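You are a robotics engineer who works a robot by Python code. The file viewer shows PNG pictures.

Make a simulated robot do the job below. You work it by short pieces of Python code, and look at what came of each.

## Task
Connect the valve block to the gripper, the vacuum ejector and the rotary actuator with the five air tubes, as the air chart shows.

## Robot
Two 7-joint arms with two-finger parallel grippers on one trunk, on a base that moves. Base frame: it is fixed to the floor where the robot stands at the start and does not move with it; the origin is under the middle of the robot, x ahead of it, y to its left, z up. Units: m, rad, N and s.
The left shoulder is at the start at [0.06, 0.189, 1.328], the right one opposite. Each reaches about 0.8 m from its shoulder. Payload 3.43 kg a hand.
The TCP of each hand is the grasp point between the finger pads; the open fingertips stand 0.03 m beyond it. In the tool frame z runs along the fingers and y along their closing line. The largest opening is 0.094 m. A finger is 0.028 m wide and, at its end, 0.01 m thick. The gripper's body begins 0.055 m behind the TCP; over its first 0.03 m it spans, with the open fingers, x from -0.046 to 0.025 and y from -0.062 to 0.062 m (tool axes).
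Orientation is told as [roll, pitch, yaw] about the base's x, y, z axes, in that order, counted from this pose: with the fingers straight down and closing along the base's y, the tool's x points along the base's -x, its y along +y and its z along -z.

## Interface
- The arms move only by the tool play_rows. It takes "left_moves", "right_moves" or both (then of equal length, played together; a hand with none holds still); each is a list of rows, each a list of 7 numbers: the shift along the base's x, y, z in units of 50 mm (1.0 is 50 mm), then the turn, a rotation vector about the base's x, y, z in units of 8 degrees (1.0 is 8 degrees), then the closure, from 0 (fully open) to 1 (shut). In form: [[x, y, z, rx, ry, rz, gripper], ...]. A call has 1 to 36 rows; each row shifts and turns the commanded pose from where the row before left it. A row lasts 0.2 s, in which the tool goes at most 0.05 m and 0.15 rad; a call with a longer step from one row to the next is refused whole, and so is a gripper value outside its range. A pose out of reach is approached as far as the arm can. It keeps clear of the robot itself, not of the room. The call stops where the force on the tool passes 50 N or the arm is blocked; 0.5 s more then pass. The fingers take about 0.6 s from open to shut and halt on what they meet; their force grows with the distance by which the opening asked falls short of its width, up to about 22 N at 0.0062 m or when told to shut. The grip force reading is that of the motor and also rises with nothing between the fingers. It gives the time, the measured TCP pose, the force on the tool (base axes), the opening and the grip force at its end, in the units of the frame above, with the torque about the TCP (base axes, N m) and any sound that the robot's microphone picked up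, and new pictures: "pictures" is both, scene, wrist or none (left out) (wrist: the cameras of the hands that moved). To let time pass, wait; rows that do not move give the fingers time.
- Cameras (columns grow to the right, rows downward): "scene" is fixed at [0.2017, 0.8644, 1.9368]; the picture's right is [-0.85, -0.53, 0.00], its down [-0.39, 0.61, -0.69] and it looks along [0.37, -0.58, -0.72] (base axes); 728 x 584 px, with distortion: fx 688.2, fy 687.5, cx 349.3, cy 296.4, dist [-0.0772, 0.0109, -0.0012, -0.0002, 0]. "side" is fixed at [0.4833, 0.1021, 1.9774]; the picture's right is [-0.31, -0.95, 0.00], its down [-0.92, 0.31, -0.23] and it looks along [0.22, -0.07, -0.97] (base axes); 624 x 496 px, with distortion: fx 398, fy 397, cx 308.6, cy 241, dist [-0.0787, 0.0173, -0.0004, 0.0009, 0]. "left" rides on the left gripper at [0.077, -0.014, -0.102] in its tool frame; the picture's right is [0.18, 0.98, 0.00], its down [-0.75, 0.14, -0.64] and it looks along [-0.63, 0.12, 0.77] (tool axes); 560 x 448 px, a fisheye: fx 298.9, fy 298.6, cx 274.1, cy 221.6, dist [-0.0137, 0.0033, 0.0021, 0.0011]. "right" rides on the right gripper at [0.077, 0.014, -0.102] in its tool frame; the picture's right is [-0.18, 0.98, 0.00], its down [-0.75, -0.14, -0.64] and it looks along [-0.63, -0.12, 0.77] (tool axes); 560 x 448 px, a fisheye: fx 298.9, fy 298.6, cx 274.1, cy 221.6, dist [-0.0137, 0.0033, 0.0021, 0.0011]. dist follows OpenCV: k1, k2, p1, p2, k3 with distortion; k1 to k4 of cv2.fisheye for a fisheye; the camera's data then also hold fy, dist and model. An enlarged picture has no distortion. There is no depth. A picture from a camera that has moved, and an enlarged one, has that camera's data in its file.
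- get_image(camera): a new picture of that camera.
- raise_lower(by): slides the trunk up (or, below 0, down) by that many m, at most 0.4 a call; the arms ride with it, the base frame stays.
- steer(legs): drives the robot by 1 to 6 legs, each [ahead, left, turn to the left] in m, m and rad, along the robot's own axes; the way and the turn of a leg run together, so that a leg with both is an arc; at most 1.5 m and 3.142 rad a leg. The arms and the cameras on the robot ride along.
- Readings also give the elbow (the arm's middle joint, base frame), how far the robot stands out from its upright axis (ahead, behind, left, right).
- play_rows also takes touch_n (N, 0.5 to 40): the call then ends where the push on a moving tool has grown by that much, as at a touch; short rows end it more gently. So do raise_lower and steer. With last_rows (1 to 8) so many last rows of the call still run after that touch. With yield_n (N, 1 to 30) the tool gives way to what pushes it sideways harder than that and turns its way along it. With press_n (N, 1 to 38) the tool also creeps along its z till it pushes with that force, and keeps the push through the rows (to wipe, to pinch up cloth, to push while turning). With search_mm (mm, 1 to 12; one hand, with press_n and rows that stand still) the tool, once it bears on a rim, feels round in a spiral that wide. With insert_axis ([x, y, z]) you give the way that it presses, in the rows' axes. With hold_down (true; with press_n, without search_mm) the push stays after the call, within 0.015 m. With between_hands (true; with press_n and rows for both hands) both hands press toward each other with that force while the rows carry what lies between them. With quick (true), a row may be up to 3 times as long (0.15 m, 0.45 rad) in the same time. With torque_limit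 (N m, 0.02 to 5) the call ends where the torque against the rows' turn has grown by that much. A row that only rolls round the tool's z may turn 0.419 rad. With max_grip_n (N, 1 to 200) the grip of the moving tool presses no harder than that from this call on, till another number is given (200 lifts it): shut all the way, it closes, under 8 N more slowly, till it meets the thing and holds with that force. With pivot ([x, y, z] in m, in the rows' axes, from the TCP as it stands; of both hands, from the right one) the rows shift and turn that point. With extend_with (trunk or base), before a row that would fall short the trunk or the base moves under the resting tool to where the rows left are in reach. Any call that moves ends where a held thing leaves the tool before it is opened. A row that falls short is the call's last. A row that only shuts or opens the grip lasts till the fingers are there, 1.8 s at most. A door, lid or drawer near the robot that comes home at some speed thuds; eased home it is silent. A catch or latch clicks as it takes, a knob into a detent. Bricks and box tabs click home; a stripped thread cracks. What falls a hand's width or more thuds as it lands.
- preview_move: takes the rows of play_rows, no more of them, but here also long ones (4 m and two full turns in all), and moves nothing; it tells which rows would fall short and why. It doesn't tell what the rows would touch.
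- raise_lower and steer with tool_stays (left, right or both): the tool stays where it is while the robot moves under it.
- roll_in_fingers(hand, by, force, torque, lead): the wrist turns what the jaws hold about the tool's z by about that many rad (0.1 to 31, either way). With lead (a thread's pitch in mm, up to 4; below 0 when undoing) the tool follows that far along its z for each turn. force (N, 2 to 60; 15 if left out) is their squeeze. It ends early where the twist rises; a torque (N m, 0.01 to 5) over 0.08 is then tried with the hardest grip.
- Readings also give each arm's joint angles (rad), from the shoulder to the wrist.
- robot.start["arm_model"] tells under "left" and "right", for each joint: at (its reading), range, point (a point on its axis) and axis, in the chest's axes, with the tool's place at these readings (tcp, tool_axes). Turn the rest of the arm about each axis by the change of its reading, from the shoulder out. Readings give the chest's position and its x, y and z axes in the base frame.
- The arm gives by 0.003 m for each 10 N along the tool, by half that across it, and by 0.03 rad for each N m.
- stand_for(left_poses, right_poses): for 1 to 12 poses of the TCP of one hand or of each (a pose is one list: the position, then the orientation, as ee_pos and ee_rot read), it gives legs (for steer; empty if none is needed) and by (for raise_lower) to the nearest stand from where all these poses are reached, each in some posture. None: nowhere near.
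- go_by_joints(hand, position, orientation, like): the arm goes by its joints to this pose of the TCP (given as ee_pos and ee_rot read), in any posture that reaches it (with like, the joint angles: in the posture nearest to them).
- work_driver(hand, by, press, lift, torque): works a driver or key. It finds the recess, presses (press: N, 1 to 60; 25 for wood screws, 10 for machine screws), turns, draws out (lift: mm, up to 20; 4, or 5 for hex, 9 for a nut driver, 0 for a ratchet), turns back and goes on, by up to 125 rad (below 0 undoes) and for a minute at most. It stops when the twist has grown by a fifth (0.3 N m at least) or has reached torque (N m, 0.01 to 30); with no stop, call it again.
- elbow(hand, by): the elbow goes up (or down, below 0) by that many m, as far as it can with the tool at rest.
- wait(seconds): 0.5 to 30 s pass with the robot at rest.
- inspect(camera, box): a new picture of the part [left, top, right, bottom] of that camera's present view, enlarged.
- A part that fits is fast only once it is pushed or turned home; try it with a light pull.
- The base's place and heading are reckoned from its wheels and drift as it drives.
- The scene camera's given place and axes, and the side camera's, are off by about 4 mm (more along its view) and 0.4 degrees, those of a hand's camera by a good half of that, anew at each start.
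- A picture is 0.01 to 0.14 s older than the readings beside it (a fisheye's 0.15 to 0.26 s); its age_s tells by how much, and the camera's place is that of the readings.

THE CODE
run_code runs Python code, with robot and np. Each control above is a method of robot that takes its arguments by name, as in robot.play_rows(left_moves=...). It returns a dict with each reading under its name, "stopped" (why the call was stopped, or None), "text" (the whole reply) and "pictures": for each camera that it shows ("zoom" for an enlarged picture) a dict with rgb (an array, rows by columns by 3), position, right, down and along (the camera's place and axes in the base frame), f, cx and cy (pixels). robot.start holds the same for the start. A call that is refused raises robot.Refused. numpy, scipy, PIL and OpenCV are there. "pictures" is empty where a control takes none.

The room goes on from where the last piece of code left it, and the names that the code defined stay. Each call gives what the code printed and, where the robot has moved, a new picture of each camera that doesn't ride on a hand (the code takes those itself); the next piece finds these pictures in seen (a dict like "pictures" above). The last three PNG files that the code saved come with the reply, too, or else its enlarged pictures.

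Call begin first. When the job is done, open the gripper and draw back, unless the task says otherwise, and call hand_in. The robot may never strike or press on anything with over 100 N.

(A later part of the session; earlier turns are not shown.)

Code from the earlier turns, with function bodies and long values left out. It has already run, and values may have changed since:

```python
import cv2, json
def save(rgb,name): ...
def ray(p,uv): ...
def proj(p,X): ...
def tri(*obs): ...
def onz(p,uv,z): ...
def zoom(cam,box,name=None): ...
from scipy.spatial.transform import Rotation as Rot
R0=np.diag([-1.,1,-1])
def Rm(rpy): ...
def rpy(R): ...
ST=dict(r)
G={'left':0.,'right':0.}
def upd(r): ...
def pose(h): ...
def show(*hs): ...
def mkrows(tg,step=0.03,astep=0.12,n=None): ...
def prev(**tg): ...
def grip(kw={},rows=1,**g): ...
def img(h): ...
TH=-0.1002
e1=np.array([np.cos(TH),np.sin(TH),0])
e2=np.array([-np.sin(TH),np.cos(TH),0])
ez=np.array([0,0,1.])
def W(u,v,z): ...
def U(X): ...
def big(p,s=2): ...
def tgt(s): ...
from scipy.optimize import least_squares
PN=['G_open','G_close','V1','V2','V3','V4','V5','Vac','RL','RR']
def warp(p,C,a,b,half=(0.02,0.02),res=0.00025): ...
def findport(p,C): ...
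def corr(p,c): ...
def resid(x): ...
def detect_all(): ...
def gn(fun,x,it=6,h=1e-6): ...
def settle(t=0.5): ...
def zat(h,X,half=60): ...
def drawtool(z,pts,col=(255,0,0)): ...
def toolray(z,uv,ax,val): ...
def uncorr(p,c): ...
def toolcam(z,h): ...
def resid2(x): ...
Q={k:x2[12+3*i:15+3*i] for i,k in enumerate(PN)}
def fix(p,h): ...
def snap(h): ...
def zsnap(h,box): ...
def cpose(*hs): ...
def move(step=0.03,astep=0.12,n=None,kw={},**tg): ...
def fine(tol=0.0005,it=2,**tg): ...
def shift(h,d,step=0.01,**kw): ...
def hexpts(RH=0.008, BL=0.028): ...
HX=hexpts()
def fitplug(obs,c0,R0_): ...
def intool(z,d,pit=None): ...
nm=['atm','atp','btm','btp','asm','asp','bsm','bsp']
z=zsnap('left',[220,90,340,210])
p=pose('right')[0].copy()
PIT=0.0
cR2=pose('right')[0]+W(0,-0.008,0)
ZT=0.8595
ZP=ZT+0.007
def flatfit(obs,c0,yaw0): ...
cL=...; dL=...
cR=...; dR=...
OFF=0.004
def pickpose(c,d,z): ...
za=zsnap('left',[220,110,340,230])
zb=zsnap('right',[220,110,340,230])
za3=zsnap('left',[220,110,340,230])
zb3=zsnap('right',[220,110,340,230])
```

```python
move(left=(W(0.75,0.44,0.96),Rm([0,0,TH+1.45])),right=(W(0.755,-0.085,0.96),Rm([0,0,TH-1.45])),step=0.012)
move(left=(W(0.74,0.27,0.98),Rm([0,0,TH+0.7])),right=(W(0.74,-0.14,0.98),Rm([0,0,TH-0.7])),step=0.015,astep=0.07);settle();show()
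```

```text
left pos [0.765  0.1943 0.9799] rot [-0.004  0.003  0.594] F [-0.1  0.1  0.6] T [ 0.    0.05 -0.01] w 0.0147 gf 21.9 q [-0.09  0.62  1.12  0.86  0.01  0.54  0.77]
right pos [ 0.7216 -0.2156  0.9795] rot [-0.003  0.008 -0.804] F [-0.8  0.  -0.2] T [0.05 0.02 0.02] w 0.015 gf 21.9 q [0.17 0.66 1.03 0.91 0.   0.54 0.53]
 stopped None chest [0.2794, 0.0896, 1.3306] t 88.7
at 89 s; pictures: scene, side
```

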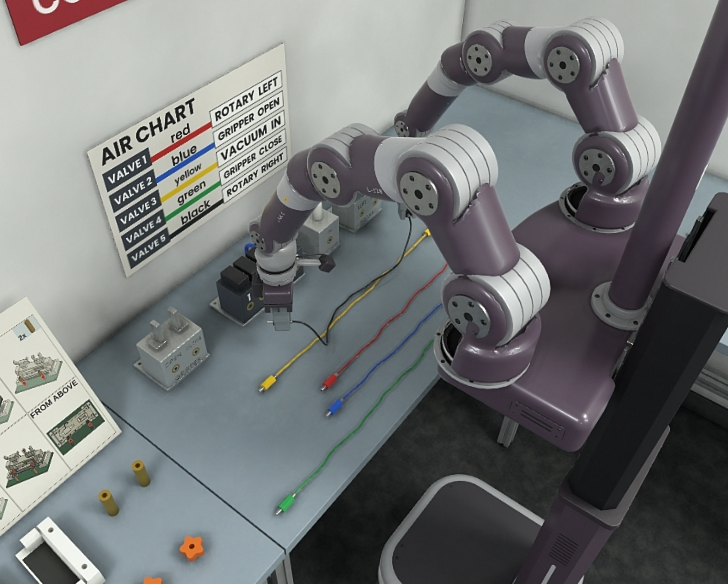

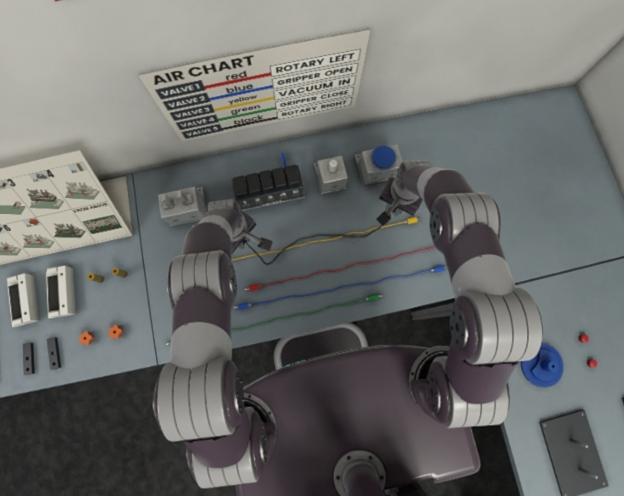

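```python
Rins=Rm([0,0,TH])
move(left=(W(0.73,0.21,1.06),Rm([0,0,TH+0.45])),right=(W(0.73,-0.16,1.06),Rm([0,0,TH-0.45])),step=0.015,astep=0.07)
move(left=(W(0.72,0.1025,1.07),Rins),right=(W(0.72,-0.182,1.07),Rins),step=0.015,astep=0.07);settle()
save(robot.get_image(camera='scene')['pictures']['scene']['rgb'],'c.png')
move(left=(W(0.76,0.1025,0.97),Rins),right=(W(0.76,-0.182,0.97),Rins),step=0.015)
move(left=(W(0.805,0.1025,0.927),Rins),right=(W(0.805,-0.182,0.927),Rins),step=0.01);cpose('left','right');show()
za=zsnap('left',[210,120,350,260]);zb=zsnap('right',[210,120,350,260]);save(np.hstack([za['rgb'],zb['rgb']]),'a.png')
a=snap('left');b=snap('right');save(np.hstack([a['rgb'],b['rgb']]),'b.png')
```

```text
left pos [0.8124 0.0208 0.9266] rot [ 0.      0.0008 -0.1022] F [-0.8  0.   0.3] T [-0.02 -0.03  0.02] w 0.0147 gf 21.6 q [-0.4   1.3   0.57  0.44  0.    0.83  0.4 ]
right pos [ 0.7833 -0.2595  0.9263] rot [-0.0009  0.0023 -0.1037] F [-0.5 -0.3 -0.2] T [ 0.06 -0.03  0.  ] w 0.015 gf 21.6 q [ 0.22  1.12  0.73  0.59 -0.    0.7  -0.22]
 stopped None chest [0.2814, 0.0889, 1.3273] t 99.1
at 99 s; pictures: scene, side, c.png, a.png, b.png
```

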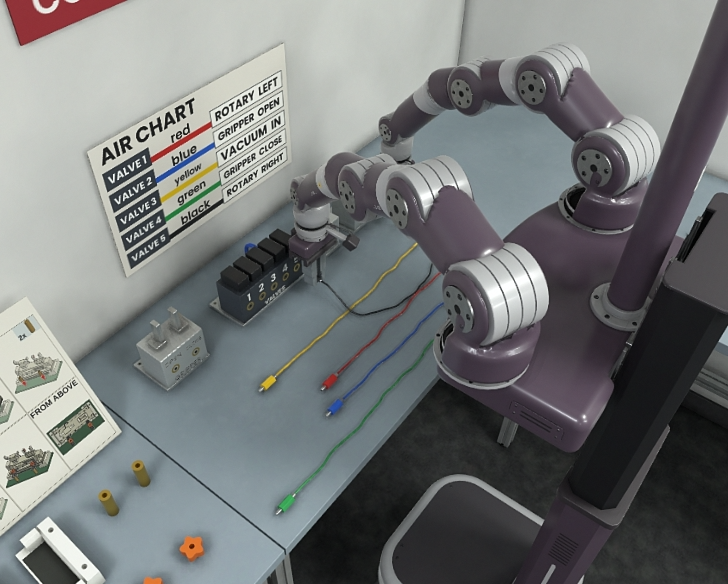

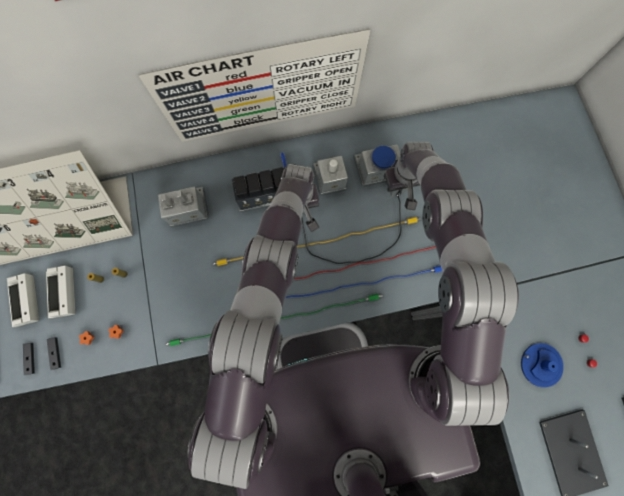

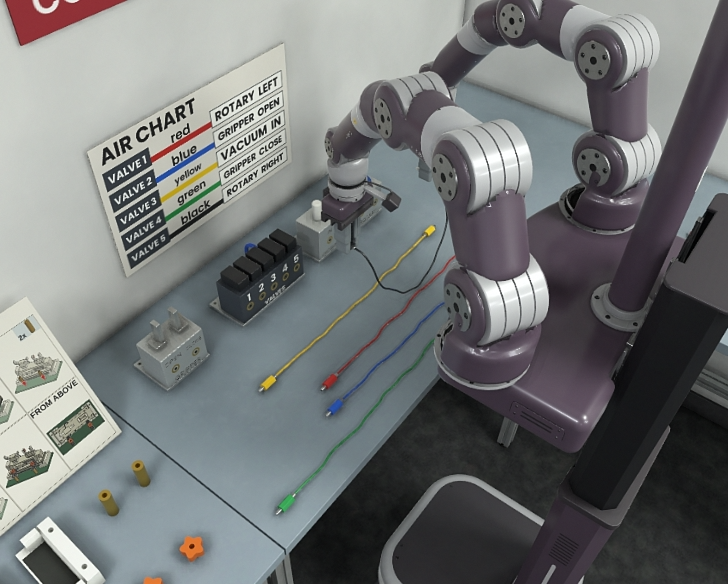

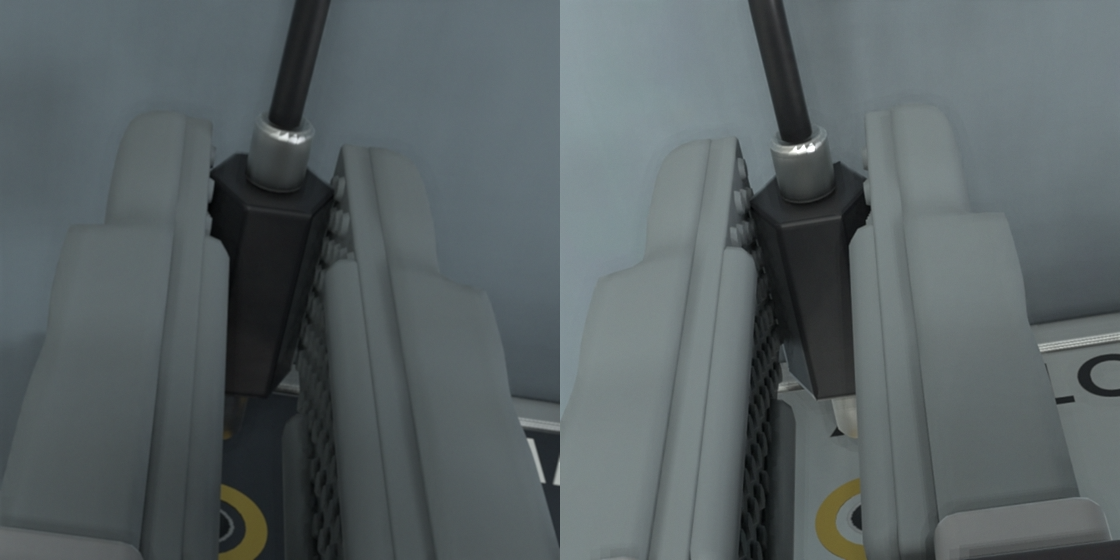

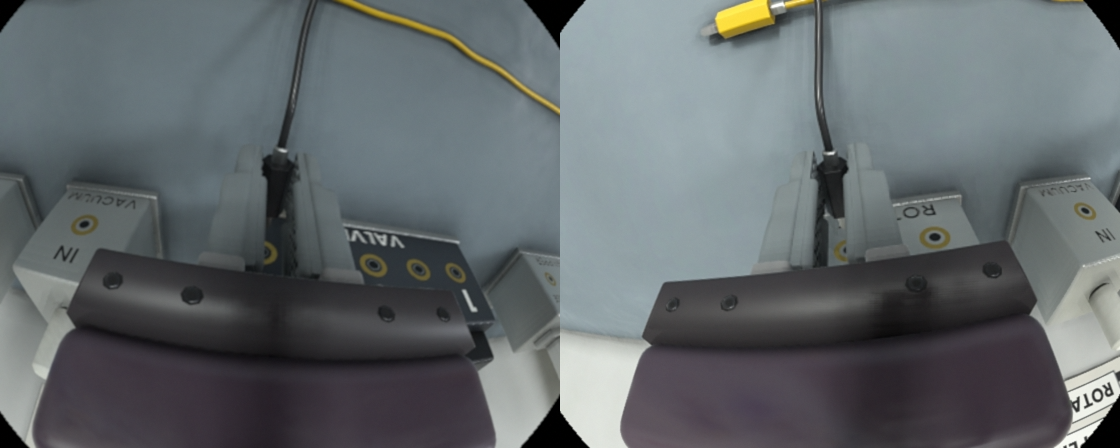

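```python
def portcheck(p,verbose=True):
    D=[]
    for k in PN:
        if np.linalg.norm(Q[k]-p['position'])>0.27: continue
        f=findport(p,Q[k])
        if f and f[1]>0.85 and np.linalg.norm(f[2]-Q[k])<0.008:
            D.append(f[2]-Q[k])
            if verbose: print(' ',p['hand'],k,np.round(U(f[2]-Q[k])*1000,1),round(f[1],2))
    return D
def circ(c,a,b,r,n=40):
    t=np.linspace(0,2*np.pi,n);return c+r*(np.cos(t)[:,None]*a+np.sin(t)[:,None]*b)
def poly(im,z,X,col):
    cv2.polylines(im,[np.round(proj(z,X)*16).astype(np.int32)],False,col,1,cv2.LINE_AA,4)
def overlay(z,k,pc=None):
    im=z['rgb'].copy()
    if k:
        for r_ in (0.0101,0.0037): poly(im,z,circ(Q[k],e2,ez,r_),(255,0,0))
    if pc is not None:
        Rp=z['R']@R0@Rot.from_euler('y',-PIT).as_matrix();c=z['tcp']+z['R']@pc
        for e in 'ab': poly(im,z,[c+Rp@HX[e+n] for n in ('um','sm','tm','tp','sp','up')],(0,255,0))
        poly(im,z,circ(c+Rp[:,0]*0.025,Rp[:,1],Rp[:,2],0.003),(0,255,255))
        poly(im,z,circ(c-Rp[:,0]*0.023,Rp[:,1],Rp[:,2],0.004),(0,255,255))
    return im
def fitheld(z,d,zc=0.0235):
    def f(x):
        Rp=z['R']@R0@Rot.from_euler('y',-PIT).as_matrix()@Rot.from_euler('x',x[2]).as_matrix();c=z['tcp']+z['R']@np.array([x[0],x[1],zc])
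        return (proj(z,[c+Rp@HX[k] for k in d])-np.array(list(d.values()))).ravel()
    s=least_squares(f,[-0.004,0,0],x_scale=[.001,.001,.05]);print('held',s.x,np.round(s.fun,1));return np.array([s.x[0],s.x[1],zc])
PC={}
PC['left']=fitheld(za,dict(atm=(246,208),atp=(310,215),btp=(267,396),asm=(212,172),asp=(334,190),aum=(239,153)))
PC['right']=fitheld(zb,dict(atm=(217,223),atp=(283,215),btm=(255,398),asm=(191,203),asp=(309,182),aup=(278,162)))
portcheck(a);portcheck(b)
save(np.hstack([overlay(za,'V5',PC['left']),overlay(zb,'RR',PC['right'])]),'a.png')
```

```text
held [-0.0033  0.0002 -0.0727] [-0.9 -0.6  2.   1.  -0.6  1.  -3.3  1.4  3.6  0.5 -0.9 -2.7]
held [-0.0059 -0.0002  0.0021] [-0.9  2.3 -1.7 -0.3  3.1  2.5 -4.4 -1.1  3.  -0.9  1.4 -1.9]
  left V1 [ 0.   0.9 -0.5] 0.92
  left V2 [-0.   0.8 -0.5] 0.94
  left V3 [ 0.   0.7 -0.5] 0.95
  left Vac [-0.   0.2 -0.5] 0.94
  right Vac [-0.   0.8 -0.9] 0.92
  right RL [ 0.   0.7 -1.2] 0.94
at 99 s; pictures: a.png
```

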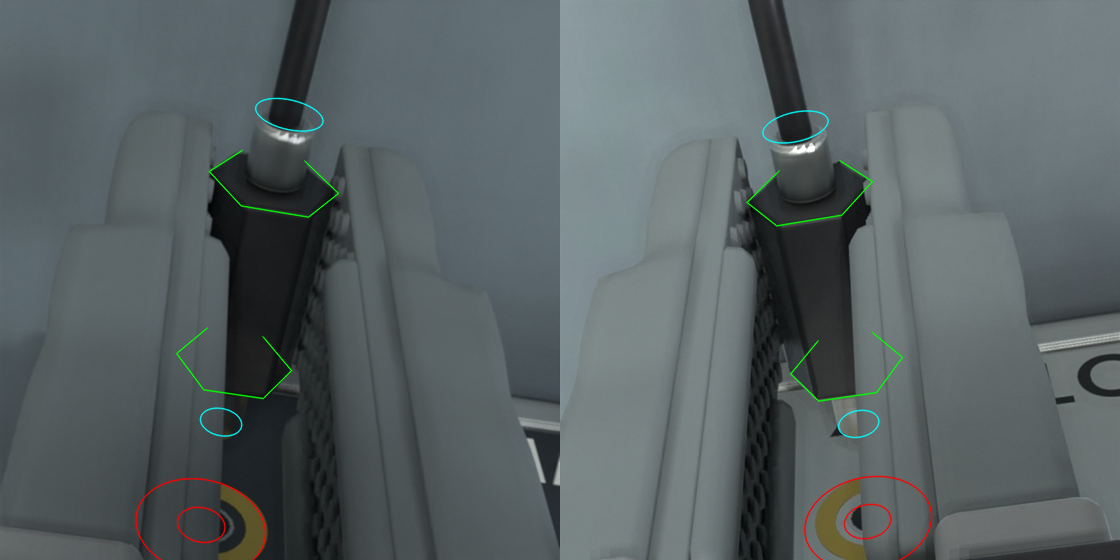

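```python
def tip(h):
    p,R=pose(h);Rp=R@R0@Rot.from_euler('y',-PIT).as_matrix();return p+R@PC[h]+Rp[:,0]*0.026
def align(h,k,g,it=4,tol=0.0005):
    for i in range(it+1):
        cpose(h);D=portcheck(snap(h),False);d=np.median(D,0)*[1,1,0.7] if len(D) else np.zeros(3)
        err=Q[k]+d-e1*g-tip(h);er=Rot.from_matrix(Rins@pose(h)[1].T).as_rotvec()
        print(' align',h,k,'err mm',np.round(U(err)*1000,1),'rot',np.round(er,3),'d',np.round(U(d)*1000,1),len(D))
        if i==it or (np.linalg.norm(U(err)[1:])<tol and abs(U(err)[0])<0.002): break
        move(step=0.005,**{h:(pose(h)[0]+err*(1 if i==0 else 0.7),Rins if np.linalg.norm(er)>0.015 else None)})
align('left','V5',0.003)
za=zsnap('left',[210,120,350,260]);save(overlay(za,'V5',PC['left']),'a.png')
zoom('scene',[270,230,350,310],'b.png')
```

```text
align left V5 err mm [16.6  1.4  0.3] rot [-0.    -0.001  0.002] d [-0.   1.  -0.4] 4
 align left V5 err mm [ 0.8  0.6 -0.1] rot [-0.    -0.002  0.002] d [-0.   1.1 -0.5] 4
 align left V5 err mm [0.  0.6 0.1] rot [-0.    -0.002  0.003] d [-0.   1.4 -0.4] 4
 align left V5 err mm [-0.1 -0.   0.3] rot [-0.    -0.002  0.003] d [-0.   1.4 -0.3] 4
at 103 s; pictures: scene, side, a.png, b.png
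```

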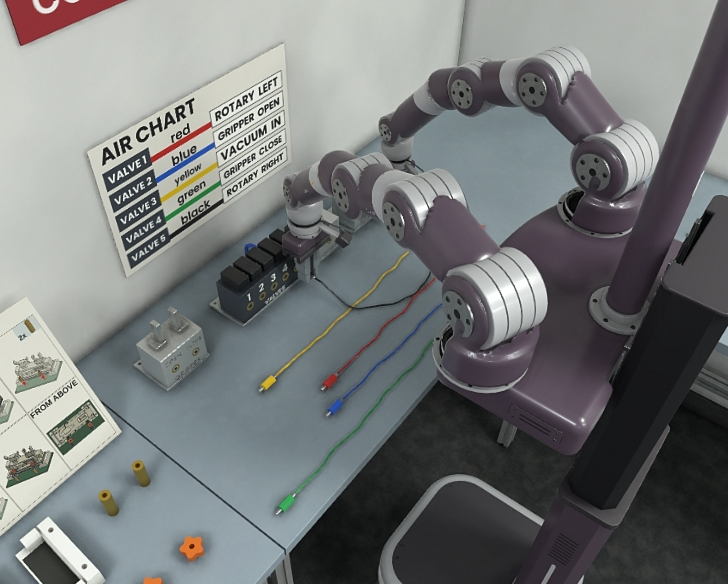

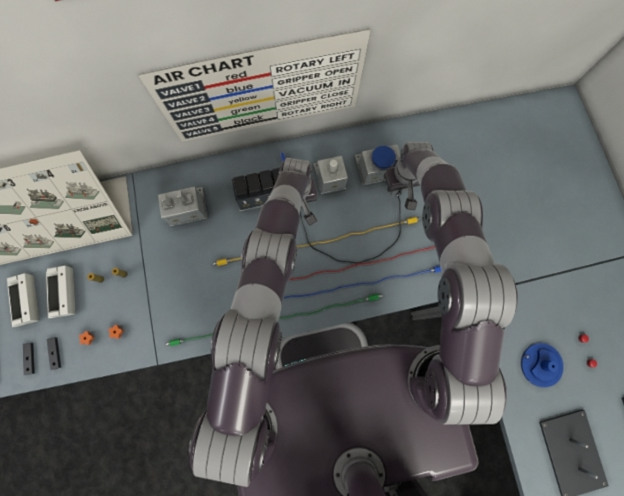

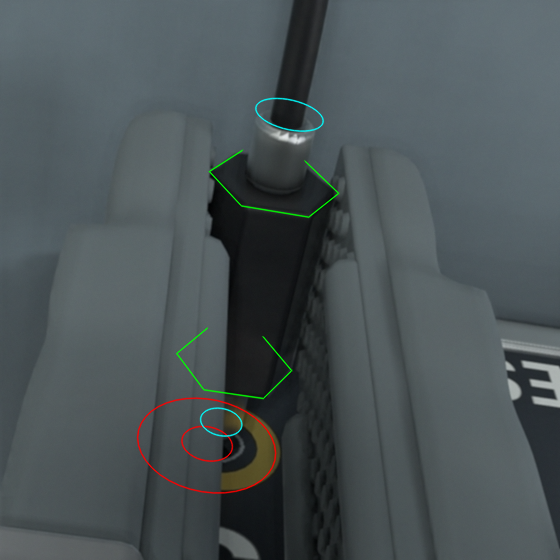

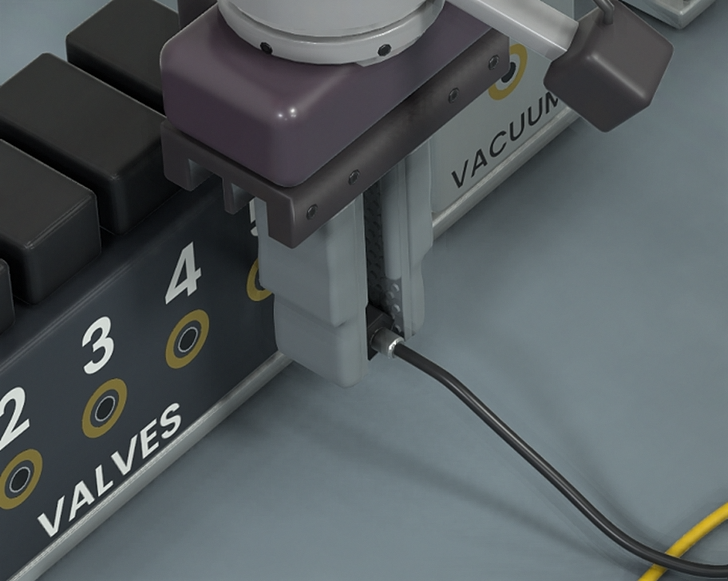

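```python
def portshift(p):
    ob=[]
    for k in PN:
        if np.linalg.norm(Q[k]-p['position'])>0.29: continue
        f=findport(p,Q[k])
        if f and f[1]>0.88 and np.linalg.norm(f[2]-Q[k])<0.008: ob.append((Q[k],f[0]))
    if not ob: return np.zeros(3),0
    f=lambda d:np.r_[np.ravel([(proj(p,X+d)[0]-uv)/0.35 for X,uv in ob]),d/0.0012]
    return least_squares(f,np.zeros(3),x_scale=0.001,loss='soft_l1').x,len(ob)
def align(h,k,g,it=4,tol=0.0005):
    for i in range(it+1):
        cpose(h);d,n=portshift(snap(h))
        err=Q[k]+d-e1*g-tip(h);er=Rot.from_matrix(Rins@pose(h)[1].T).as_rotvec()
        print(' align',h,k,'err mm',np.round(U(err)*1000,1),'rot',np.round(er,3),'d',np.round(U(d)*1000,1),n)
        if i==it or (np.linalg.norm(U(err)[1:])<tol and abs(U(err)[0])<0.002): break
        move(step=0.005,**{h:(pose(h)[0]+err*(1 if i==0 else 0.7),Rins if np.linalg.norm(er)>0.015 else None)})
def extra(r):
    return [l for l in r['text'].split('\n') if not l.startswith(('left_','right_','chest','clock','robot x','stands','trunk','left joints','right joints'))]
def state(h,k):
    cpose(h);print('  tip rel port mm',np.round(U(tip(h)-Q[k])*1000,1),'F',np.round(U(ST[h+'_force']),1),'T',np.round(U(ST[h+'_torque']),2),'w',ST[h+'_grip_width'])
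align('left','V5',0.003)
for i in range(6):
    r=shift('left',e1*0.002,step=0.001,touch_n=4);print(extra(r));state('left','V5')
    if r['stopped']: break
za=zsnap('left',[210,120,350,260]);save(overlay(za,'V5',PC['left']),'a.png')
```

```text
align left V5 err mm [-0.7 -0.6  0.8] rot [-0.    -0.002  0.003] d [-0.6  0.8  0.2] 4
 align left V5 err mm [-0.  -0.5  0.1] rot [-0.    -0.002  0.003] d [-0.6  0.7  0.2] 4
 align left V5 err mm [-0.1  0.   0.2] rot [-0.     0.     0.002] d [-0.6  0.7 -0.6] 4
[]
  tip rel port mm [-1.3  0.6  0.1] F [-1.1 -0.5 -0.8] T [0.01 0.02 0.  ] w 0.0147
[]
  tip rel port mm [-0.1  0.6  0.3] F [ 0.1 -0.3 -0.2] T [0.02 0.   0.01] w 0.0147
STOPPED stopped in row 3 (left hand): the force on the tool changed by as much as was asked; the commanded pose now lies on the row's line, as far along as the tool got
["stopped in row 3 (left hand): the force on the tool changed by as much as was asked; the commanded pose now lies on the row's line, as far along as the tool got"]
  tip rel port mm [ 0.7  0.8 -1. ] F [-0.2  2.4 -2.2] T [0.07 0.08 0.08] w 0.0147
at 111 s; pictures: scene, side, a.png
```

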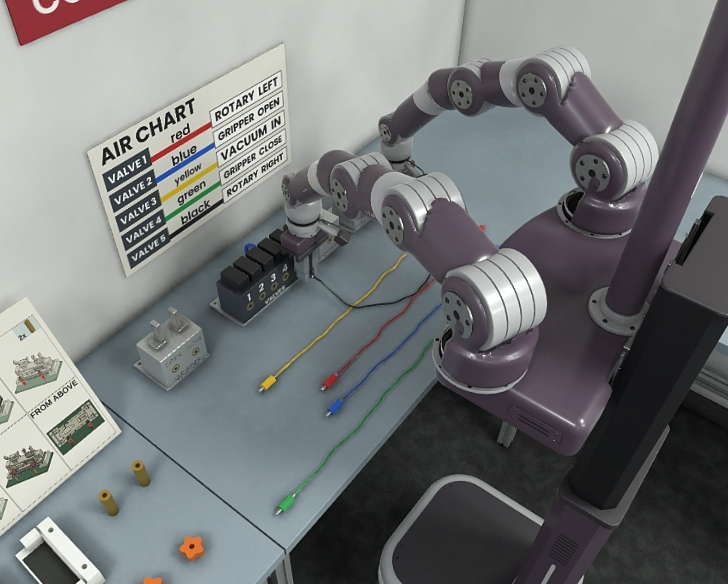

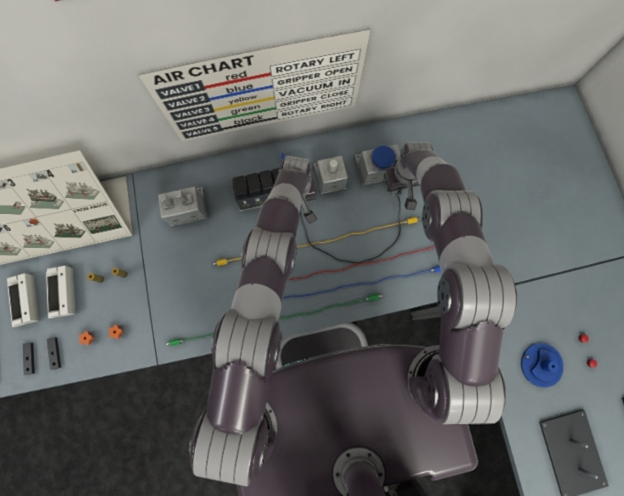

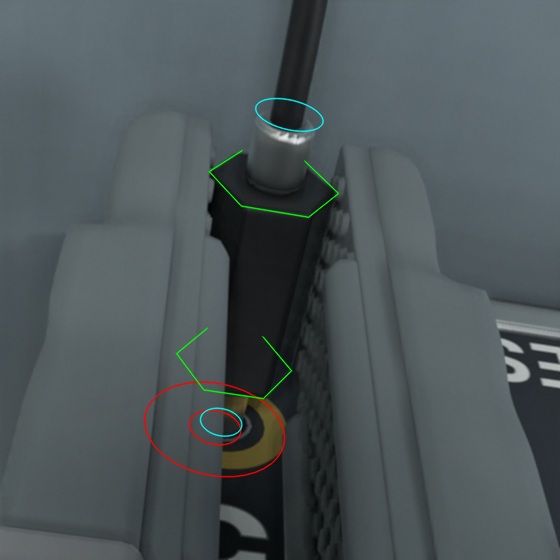

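```python
def rel(h,d,n=2,**kw):
    return upd(robot.play_rows(**{h+'_moves':[list(map(float,np.r_[np.array(d)/n/0.05,0,0,0,G[h]]))]*n},**kw))
def pushstep(h,k,du):
    F=U(ST[h+'_force']);dv=np.clip(F[1]*0.00018,-0.0008,0.0008) if abs(F[1])>1 else 0;dz=np.clip(F[2]*0.00025,-0.0008,0.0008) if abs(F[2])>1 else 0
    r=rel(h,W(du,dv,dz));x=extra(r)
    if x: print(x)
    state(h,k);return r
for i in range(9):
    r=pushstep('left','V5',0.0012)
    if U(ST['left_force'])[0]<-12 or r['stopped']: break
za=zsnap('left',[210,120,350,260]);save(overlay(za,'V5',PC['left']),'a.png')
```

```text
tip rel port mm [ 1.9 -0.1 -0.1] F [-1.9  3.4 -0.6] T [0.08 0.06 0.12] w 0.0147
  tip rel port mm [2.3 0.5 0.2] F [-3.1  0.2 -1.9] T [-0.01  0.13  0.  ] w 0.0147
  tip rel port mm [2.7 0.5 0.2] F [-3.9  0.2  0.7] T [-0.03  0.06 -0.01] w 0.0147
  tip rel port mm [ 3.5  0.7 -0.1] F [-4.4  0.8  0.2] T [0.05 0.1  0.04] w 0.0147
  tip rel port mm [ 5.4  1.8 -0.2] F [-4.6  1.5  0.5] T [0.03 0.11 0.03] w 0.0147
  tip rel port mm [ 6.  1. -1.] F [-6.   0.5  1. ] T [-0.02  0.15  0.  ] w 0.0147
  tip rel port mm [ 6.4  1.1 -1. ] F [-6.7  0.3  1.5] T [-0.04  0.11  0.04] w 0.0147
  tip rel port mm [ 6.4 -0.3 -0.2] F [-10.6   0.9   1.3] T [0.01 0.19 0.  ] w 0.0147
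  tip rel port mm [ 7.   0.  -1.4] F [-11.6  -2.1   0.5] T [-0.03  0.25 -0.01] w 0.0147
at 120 s; pictures: scene, side, a.png
```

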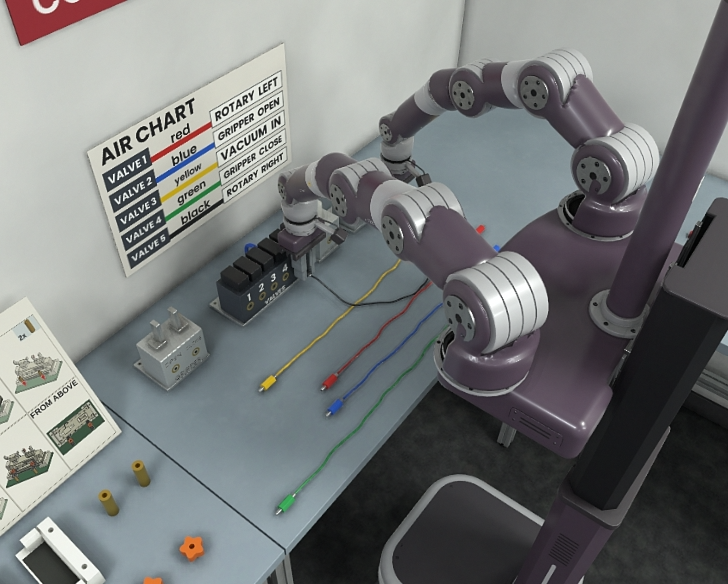

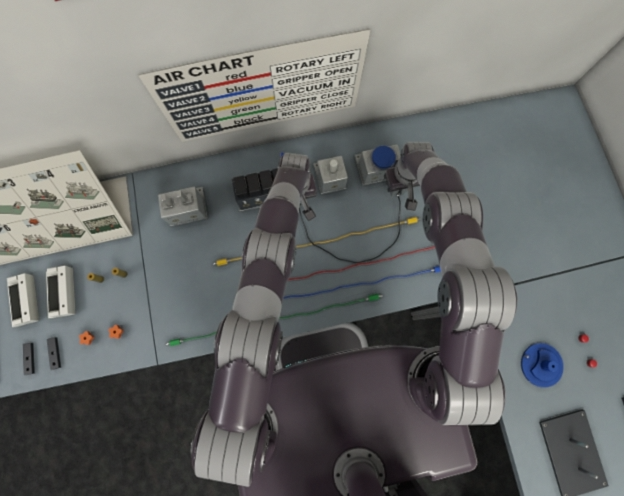

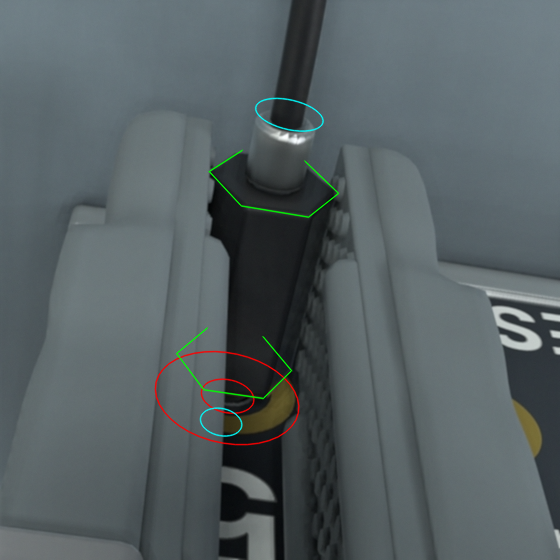

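```python
for i in range(10):
    r=pushstep('left','V5',0.0012)
    if U(ST['left_force'])[0]<-20 or r['stopped']: break
za=zsnap('left',[210,120,350,260]);save(overlay(za,'V5',PC['left']),'a.png')
zoom('scene',[270,230,350,310],'b.png')
```

```text
tip rel port mm [ 7.5  0.1 -0.7] F [-12.8   0.3   1.5] T [-0.01  0.26  0.01] w 0.0147
['heard: snap']
  tip rel port mm [10.5  1.1 -0.9] F [-8.5  1.5 -1.3] T [0.03 0.22 0.  ] w 0.0147
  tip rel port mm [11.5 -0.6  0.8] F [-8.6  1.2 -0.2] T [0.04 0.23 0.01] w 0.0147
  tip rel port mm [11.6 -0.5  0.8] F [-11.5   1.2   3.9] T [0.05 0.22 0.07] w 0.0147
  tip rel port mm [12.2  1.8  0.5] F [-12.9   0.4   1.1] T [0.03 0.19 0.06] w 0.0147
  tip rel port mm [11.7  0.   0.3] F [-18.3  -1.8  -0.8] T [-0.03  0.29 -0.01] w 0.0147
  tip rel port mm [11.7  0.   0.3] F [-18.8  -0.1  -0.2] T [-0.01  0.32  0.01] w 0.0147
  tip rel port mm [10.9  0.6 -0.1] F [-21.4   1.1   1.3] T [-0.    0.43  0.04] w 0.0147
at 129 s; pictures: scene, side, a.png, b.png
```

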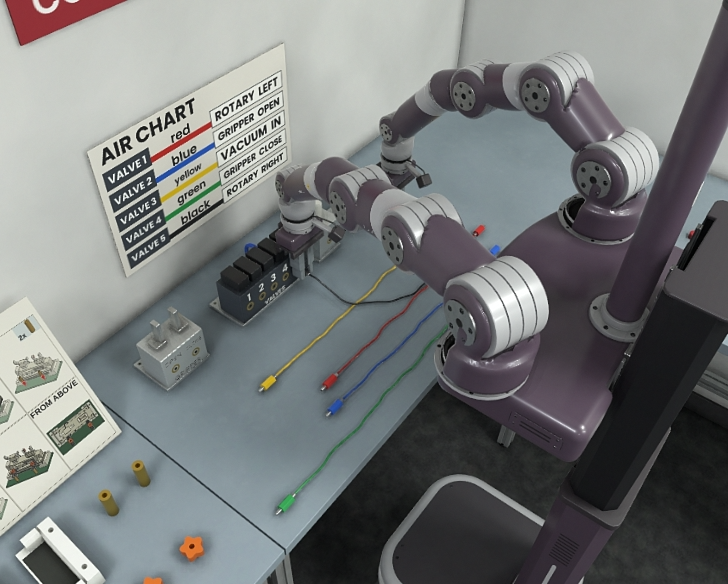

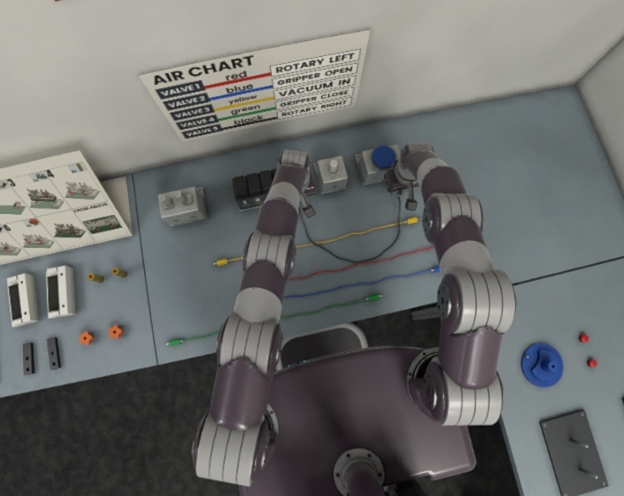

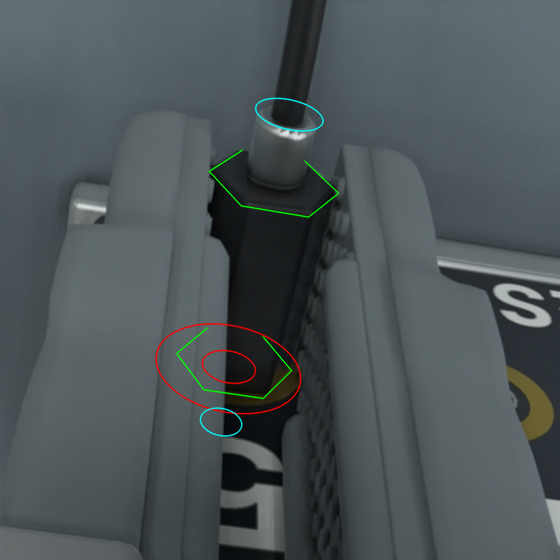

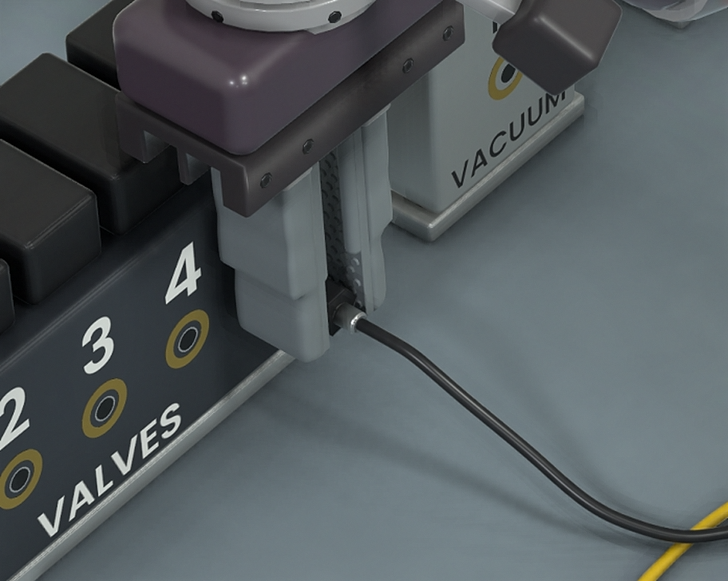

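```python
def unload(h,k,target=0.,it=10):
    for i in range(it):
        F=U(ST[h+'_force']);e=F[0]-target
        if abs(e)<1.3 and abs(F[1])<2 and abs(F[2])<2: break
        r=rel(h,W(np.clip(e*0.0003,-0.003,0.003),np.clip(F[1]*0.00015,-.0005,.0005),np.clip(F[2]*0.0002,-.0005,.0005)))
        if extra(r): print(extra(r))
        state(h,k)
        if U(tip(h)-Q[k])[0]<0.008: print('COMES OUT');break
unload('left','V5',0);unload('left','V5',4.5,4);show()
```

```text
tip rel port mm [11.7  0.6 -0.8] F [-14.2  -3.2  -0.8] T [-0.02  0.35 -0.01] w 0.0147
  tip rel port mm [12.   0.4 -1.1] F [-9.8  0.  -3.3] T [-0.04  0.34  0.  ] w 0.0147
  tip rel port mm [12.3  1.  -0.1] F [-0.7  0.2 -5.2] T [-0.04  0.23  0.  ] w 0.0147
  tip rel port mm [12.2  0.5 -0.5] F [ 0.7  2.6 -3.2] T [0.03 0.09 0.04] w 0.0147
  tip rel port mm [12.2  0.6 -0.5] F [-2.6  0.8 -2.3] T [0.02 0.16 0.05] w 0.0147
  tip rel port mm [12.2  0.5 -0.5] F [-3.8  0.7 -0.2] T [0.02 0.09 0.05] w 0.0147
  tip rel port mm [11.6  2.7 -0.3] F [ 4.7  1.4 -1.1] T [-0.02 -0.03  0.02] w 0.0147
  tip rel port mm [12.7  0.9 -1.3] F [ 2.1  1.  -2.3] T [ 0.03 -0.03  0.02] w 0.0147
  tip rel port mm [12.6  0.9 -1.3] F [-0.8 -1.9  1.1] T [-0.04 -0.01 -0.04] w 0.0147
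  tip rel port mm [13.1  0.2  0.2] F [ 4.1  0.  -1. ] T [-0.   -0.08 -0.02] w 0.0147
left pos [0.8447 0.0181 0.9276] rot [-0.0018 -0.0037 -0.1022] F [ 4.1 -0.4 -1. ] T [-0.01 -0.08 -0.02] w 0.0147 gf 21.8 q [-0.38  1.47  0.14  0.65  0.    0.87  0.38]
right pos [ 0.784  -0.2605  0.9269] rot [-0.004  0.001 -0.104] F [ 0.2  0.3 -0.8] T [ 0.03 -0.03  0.02] w 0.015 gf 21.4 q [ 0.22  1.04  0.76  0.63 -0.    0.71 -0.22]
 stopped None chest [0.283, 0.0902, 1.3079] t 140.8
at 141 s; pictures: scene, side
```

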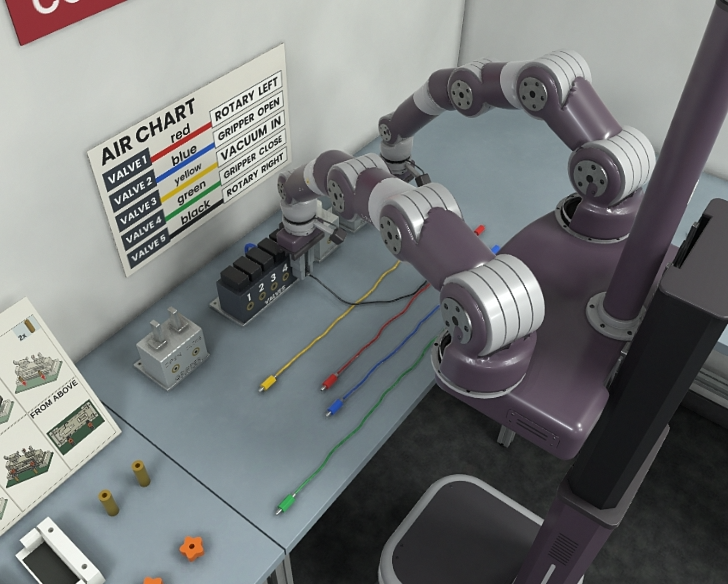

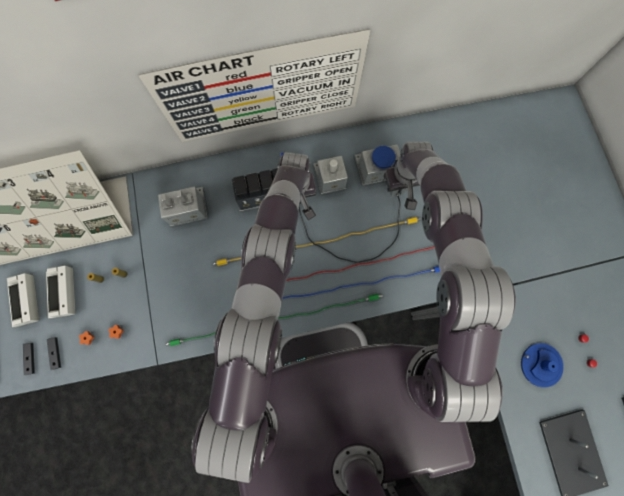

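```python
def release(h):
    rel(h,e1*0.0008);r=grip(**{h:0.76});print(extra(r));settle();print('  open F',U(ST[h+'_force']),ST[h+'_grip_width'])
    r=rel(h,W(-0.006,0,0.02),4);print(extra(r));r=rel(h,W(-0.03,0,0.03),3);print(extra(r));settle()
release('left')
zoom('scene',[270,230,350,310],'b.png')
align('right','RR',0.003)
zb=zsnap('right',[210,120,350,260]);save(overlay(zb,'RR',PC['right']),'a.png')
```

```text
[]
  open F [-0.567  -0.3585  0.5   ] 0.0229
[]
[]
 align right RR err mm [14.9 -1.2  0.3] rot [ 0.001 -0.002  0.004] d [-0.4  0.6 -0.7] 2
 align right RR err mm [ 0.6  0.  -0.6] rot [ 0.003 -0.002  0.004] d [ 0.2 -0.  -0.2] 2
 align right RR err mm [-0.1  0.2  0.1] rot [ 0.002 -0.001  0.003] d [-0.1 -0.7 -0.2] 2
at 149 s; pictures: scene, side, b.png, a.png
```

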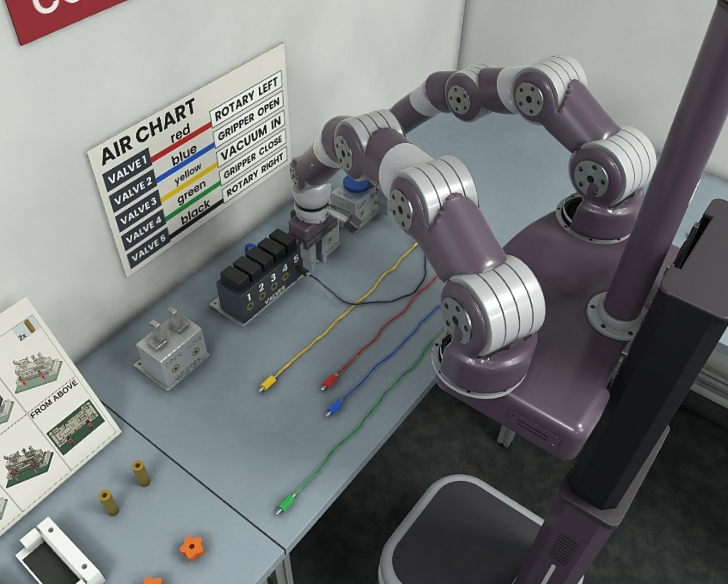

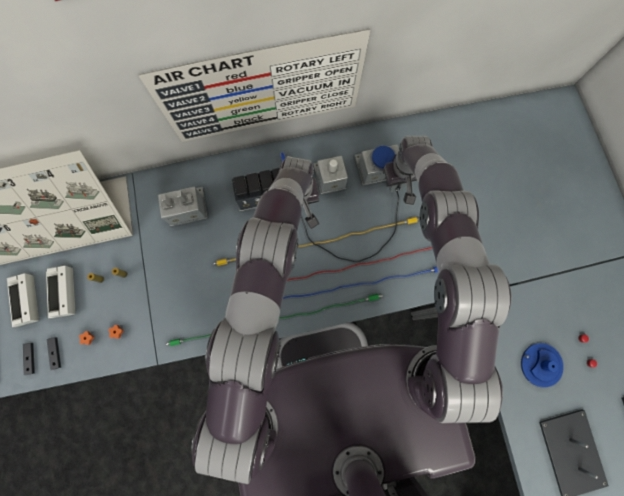

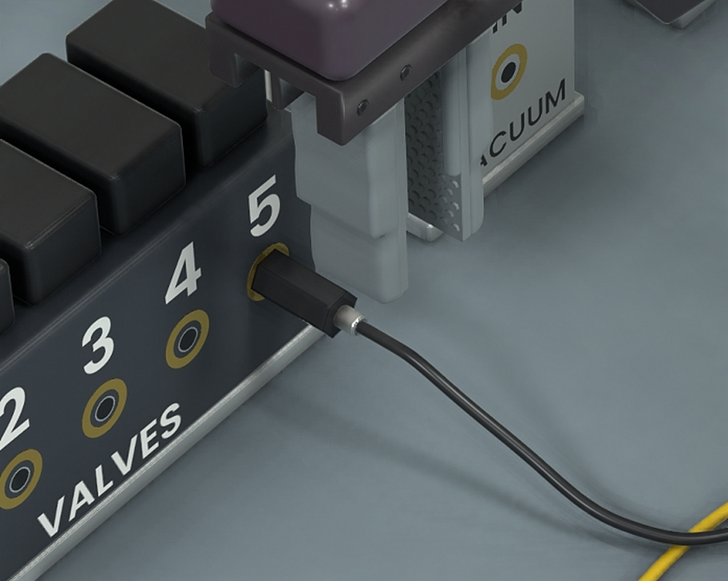

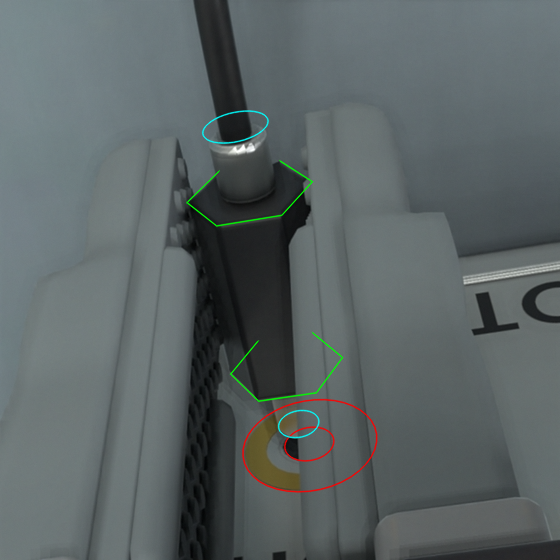

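```python
def insert(h,k,fmax=21):
    snapd=False
    for i in range(28):
        r=pushstep(h,k,0.0012)
        if 'snap' in r['text'] or 'click' in r['text']: snapd=True
        F=U(ST[h+'_force']);dep=U(tip(h)-Q[k])[0]
        if r['stopped']: return 'stopped'
        if dep<0.002 and F[0]<-7: return 'missed'
        if snapd and F[0]<-15 and dep>0.0095: return 'home'
        if F[0]<-fmax: return 'force, snap=%s'%snapd
        if dep>0.015: return 'too deep'
    return 'ran out'
res=insert('right','RR');print(res)
zb=zsnap('right',[210,120,350,260]);save(overlay(zb,'RR',PC['right']),'a.png')
```

```text
tip rel port mm [-2.1  0.4 -1.1] F [ 0.4  0.1 -0.3] T [-0.01  0.02  0.03] w 0.015
  tip rel port mm [-0.7 -0.   0.4] F [-0.1 -0.3 -0.5] T [ 0.03 -0.01  0.  ] w 0.015
  tip rel port mm [ 0.5  0.1 -0.6] F [0.4 0.6 0. ] T [ 0.01 -0.01  0.  ] w 0.015
  tip rel port mm [1.  0.9 0.4] F [-1.7  2.2  0.5] T [0.07 0.03 0.05] w 0.015
  tip rel port mm [ 1.3 -0.2 -0.7] F [-2.3  2.2  2.6] T [ 0.02 -0.01  0.08] w 0.015
  tip rel port mm [2.1 0.8 0.6] F [-2.1  0.6 -1.1] T [0.03 0.08 0.  ] w 0.015
  tip rel port mm [3.7 0.6 0.2] F [-3.8  2.2  0.9] T [0.04 0.06 0.07] w 0.015
  tip rel port mm [3.8 0.7 0.2] F [-4.7  1.3  1. ] T [0.04 0.08 0.03] w 0.015
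  tip rel port mm [5.7 0.9 1.1] F [-4.2 -1.1  1.9] T [-0.04  0.07 -0.01] w 0.015
  tip rel port mm [6.1 0.2 0.2] F [-7.6  0.5 -0.3] T [0.02 0.12 0.  ] w 0.015
  tip rel port mm [ 4.7 -1.3 -0.2] F [-8.5 -0.4  1. ] T [-0.04  0.19 -0.03] w 0.015
  tip rel port mm [ 7.   0.2 -0.3] F [-10.1   1.4   1.1] T [ 0.03  0.18 -0.01] w 0.015
  tip rel port mm [ 7.   1.4 -0.2] F [-12.   -1.9   2.2] T [-0.02  0.18 -0.04] w 0.015
  tip rel port mm [8.4 1.6 1.1] F [-13.    0.3   2. ] T [-0.    0.21  0.02] w 0.015
  tip rel port mm [9.3 0.9 0.2] F [-9.3  0.1 -2.5] T [-0.    0.23 -0.01] w 0.015
  tip rel port mm [9.3 0.8 0.1] F [-9.4  0.7  1.1] T [-0.01  0.21  0.03] w 0.015
['heard: snap']
  tip rel port mm [12.4  0.3 -0.6] F [-10.1   2.9  -0.6] T [0.05 0.23 0.08] w 0.015
  tip rel port mm [12.2  0.4 -0.5] F [-13.5  -2.5   3.4] T [-0.06  0.23 -0.02] w 0.015
  tip rel port mm [10.9 -0.1 -0.2] F [-16.5   0.2   1.6] T [0.03 0.25 0.05] w 0.015
home
at 170 s; pictures: scene, side, a.png
```

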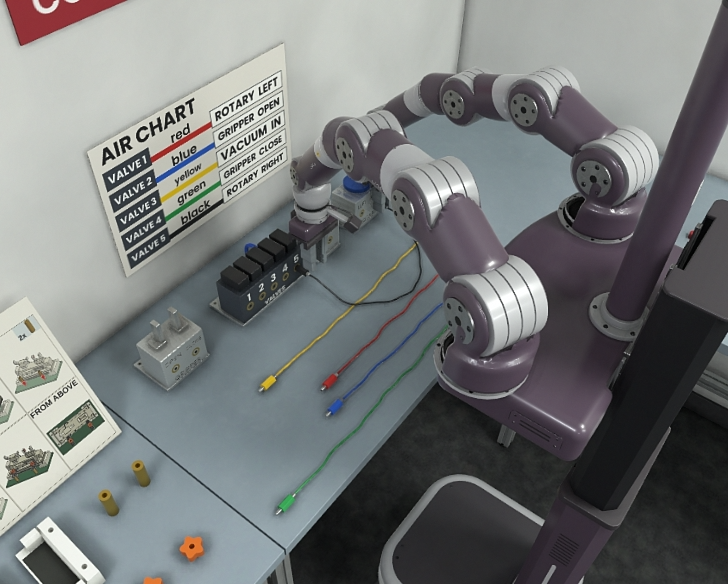

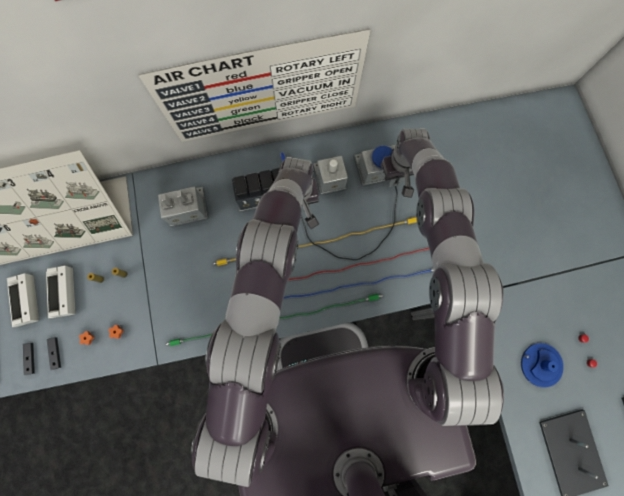

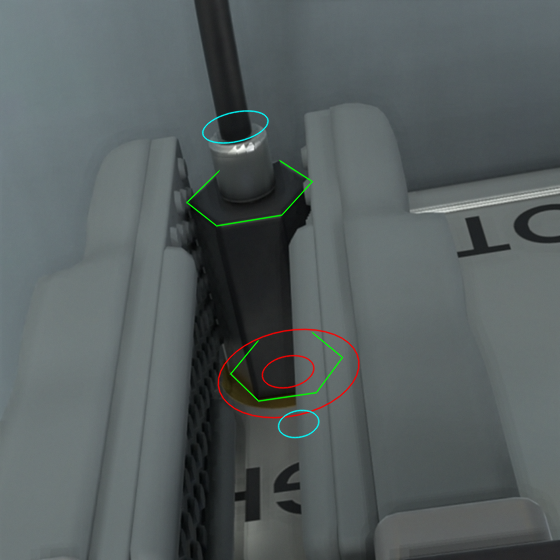

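```python
def pulltest(h,k):
    for i in range(10):
        F=U(ST[h+'_force'])
        if F[0]>3.0: return True
        r=rel(h,W(np.clip((F[0]-4.5)*0.00025,-0.003,-0.0006),np.clip(F[1]*0.00015,-.0005,.0005),np.clip(F[2]*0.0002,-.0005,.0005)))
        if extra(r): print(extra(r))
        state(h,k)
        if U(tip(h)-Q[k])[0]<0.0085: print('COMES OUT');return False
    return False
ok=pulltest('right','RR');print(ok)
if ok:
    release('right')
    move(left=(W(0.78,0.10,1.03),Rins),right=(W(0.78,-0.18,1.03),Rins))
    move(left=(W(0.79,0.08,1.03),Rm([0,-0.9,TH-1.57])),right=(W(0.78,-0.18,1.03),Rins)) if 'every' in prev(left=(W(0.79,0.08,1.03),Rm([0,-0.9,TH-1.57]))) else print('no')
    cpose('left','right');show()
    a=snap('left');save(big(a),'a.png')
```

```text
tip rel port mm [11.9  0.6 -0.4] F [-10.7  -1.   -1.9] T [-0.    0.24  0.01] w 0.015
  tip rel port mm [11.7  0.3 -0. ] F [-3.1  0.2 -4.8] T [-0.02  0.18  0.  ] w 0.015
  tip rel port mm [12.1 -0.5  1.3] F [-1.3  0.8 -4.8] T [0.   0.19 0.04] w 0.015
  tip rel port mm [12.   0.3  0.2] F [ 2.8  2.2 -5.5] T [0.07 0.08 0.06] w 0.015
  tip rel port mm [12.   0.3  0.3] F [ 5.2  1.  -6.9] T [0.02 0.06 0.04] w 0.015
True
[]
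  open F [0.786  0.1795 0.4   ] 0.0232
[]
[]
left pos [ 0.7918 -0.0005  1.0275] rot [-0.0035 -0.8955 -1.6684] F [ 0.3  0.3 -0.7] T [-0.01  0.04  0.03] w 0.0229 gf 0.0 q [-0.15  0.92  0.8   0.79  1.23  0.96 -2.36]
right pos [ 0.7613 -0.257   1.0303] rot [ 0.0056  0.0008 -0.0947] F [-0.2 -0.6 -0.3] T [-0.01  0.02  0.03] w 0.0232 gf 0.0 q [ 0.24  0.7   0.78  0.95  0.01  0.71 -0.25]
 stopped None chest [0.2821, 0.09, 1.3191] t 186.0
at 186 s; pictures: scene, side, a.png
```

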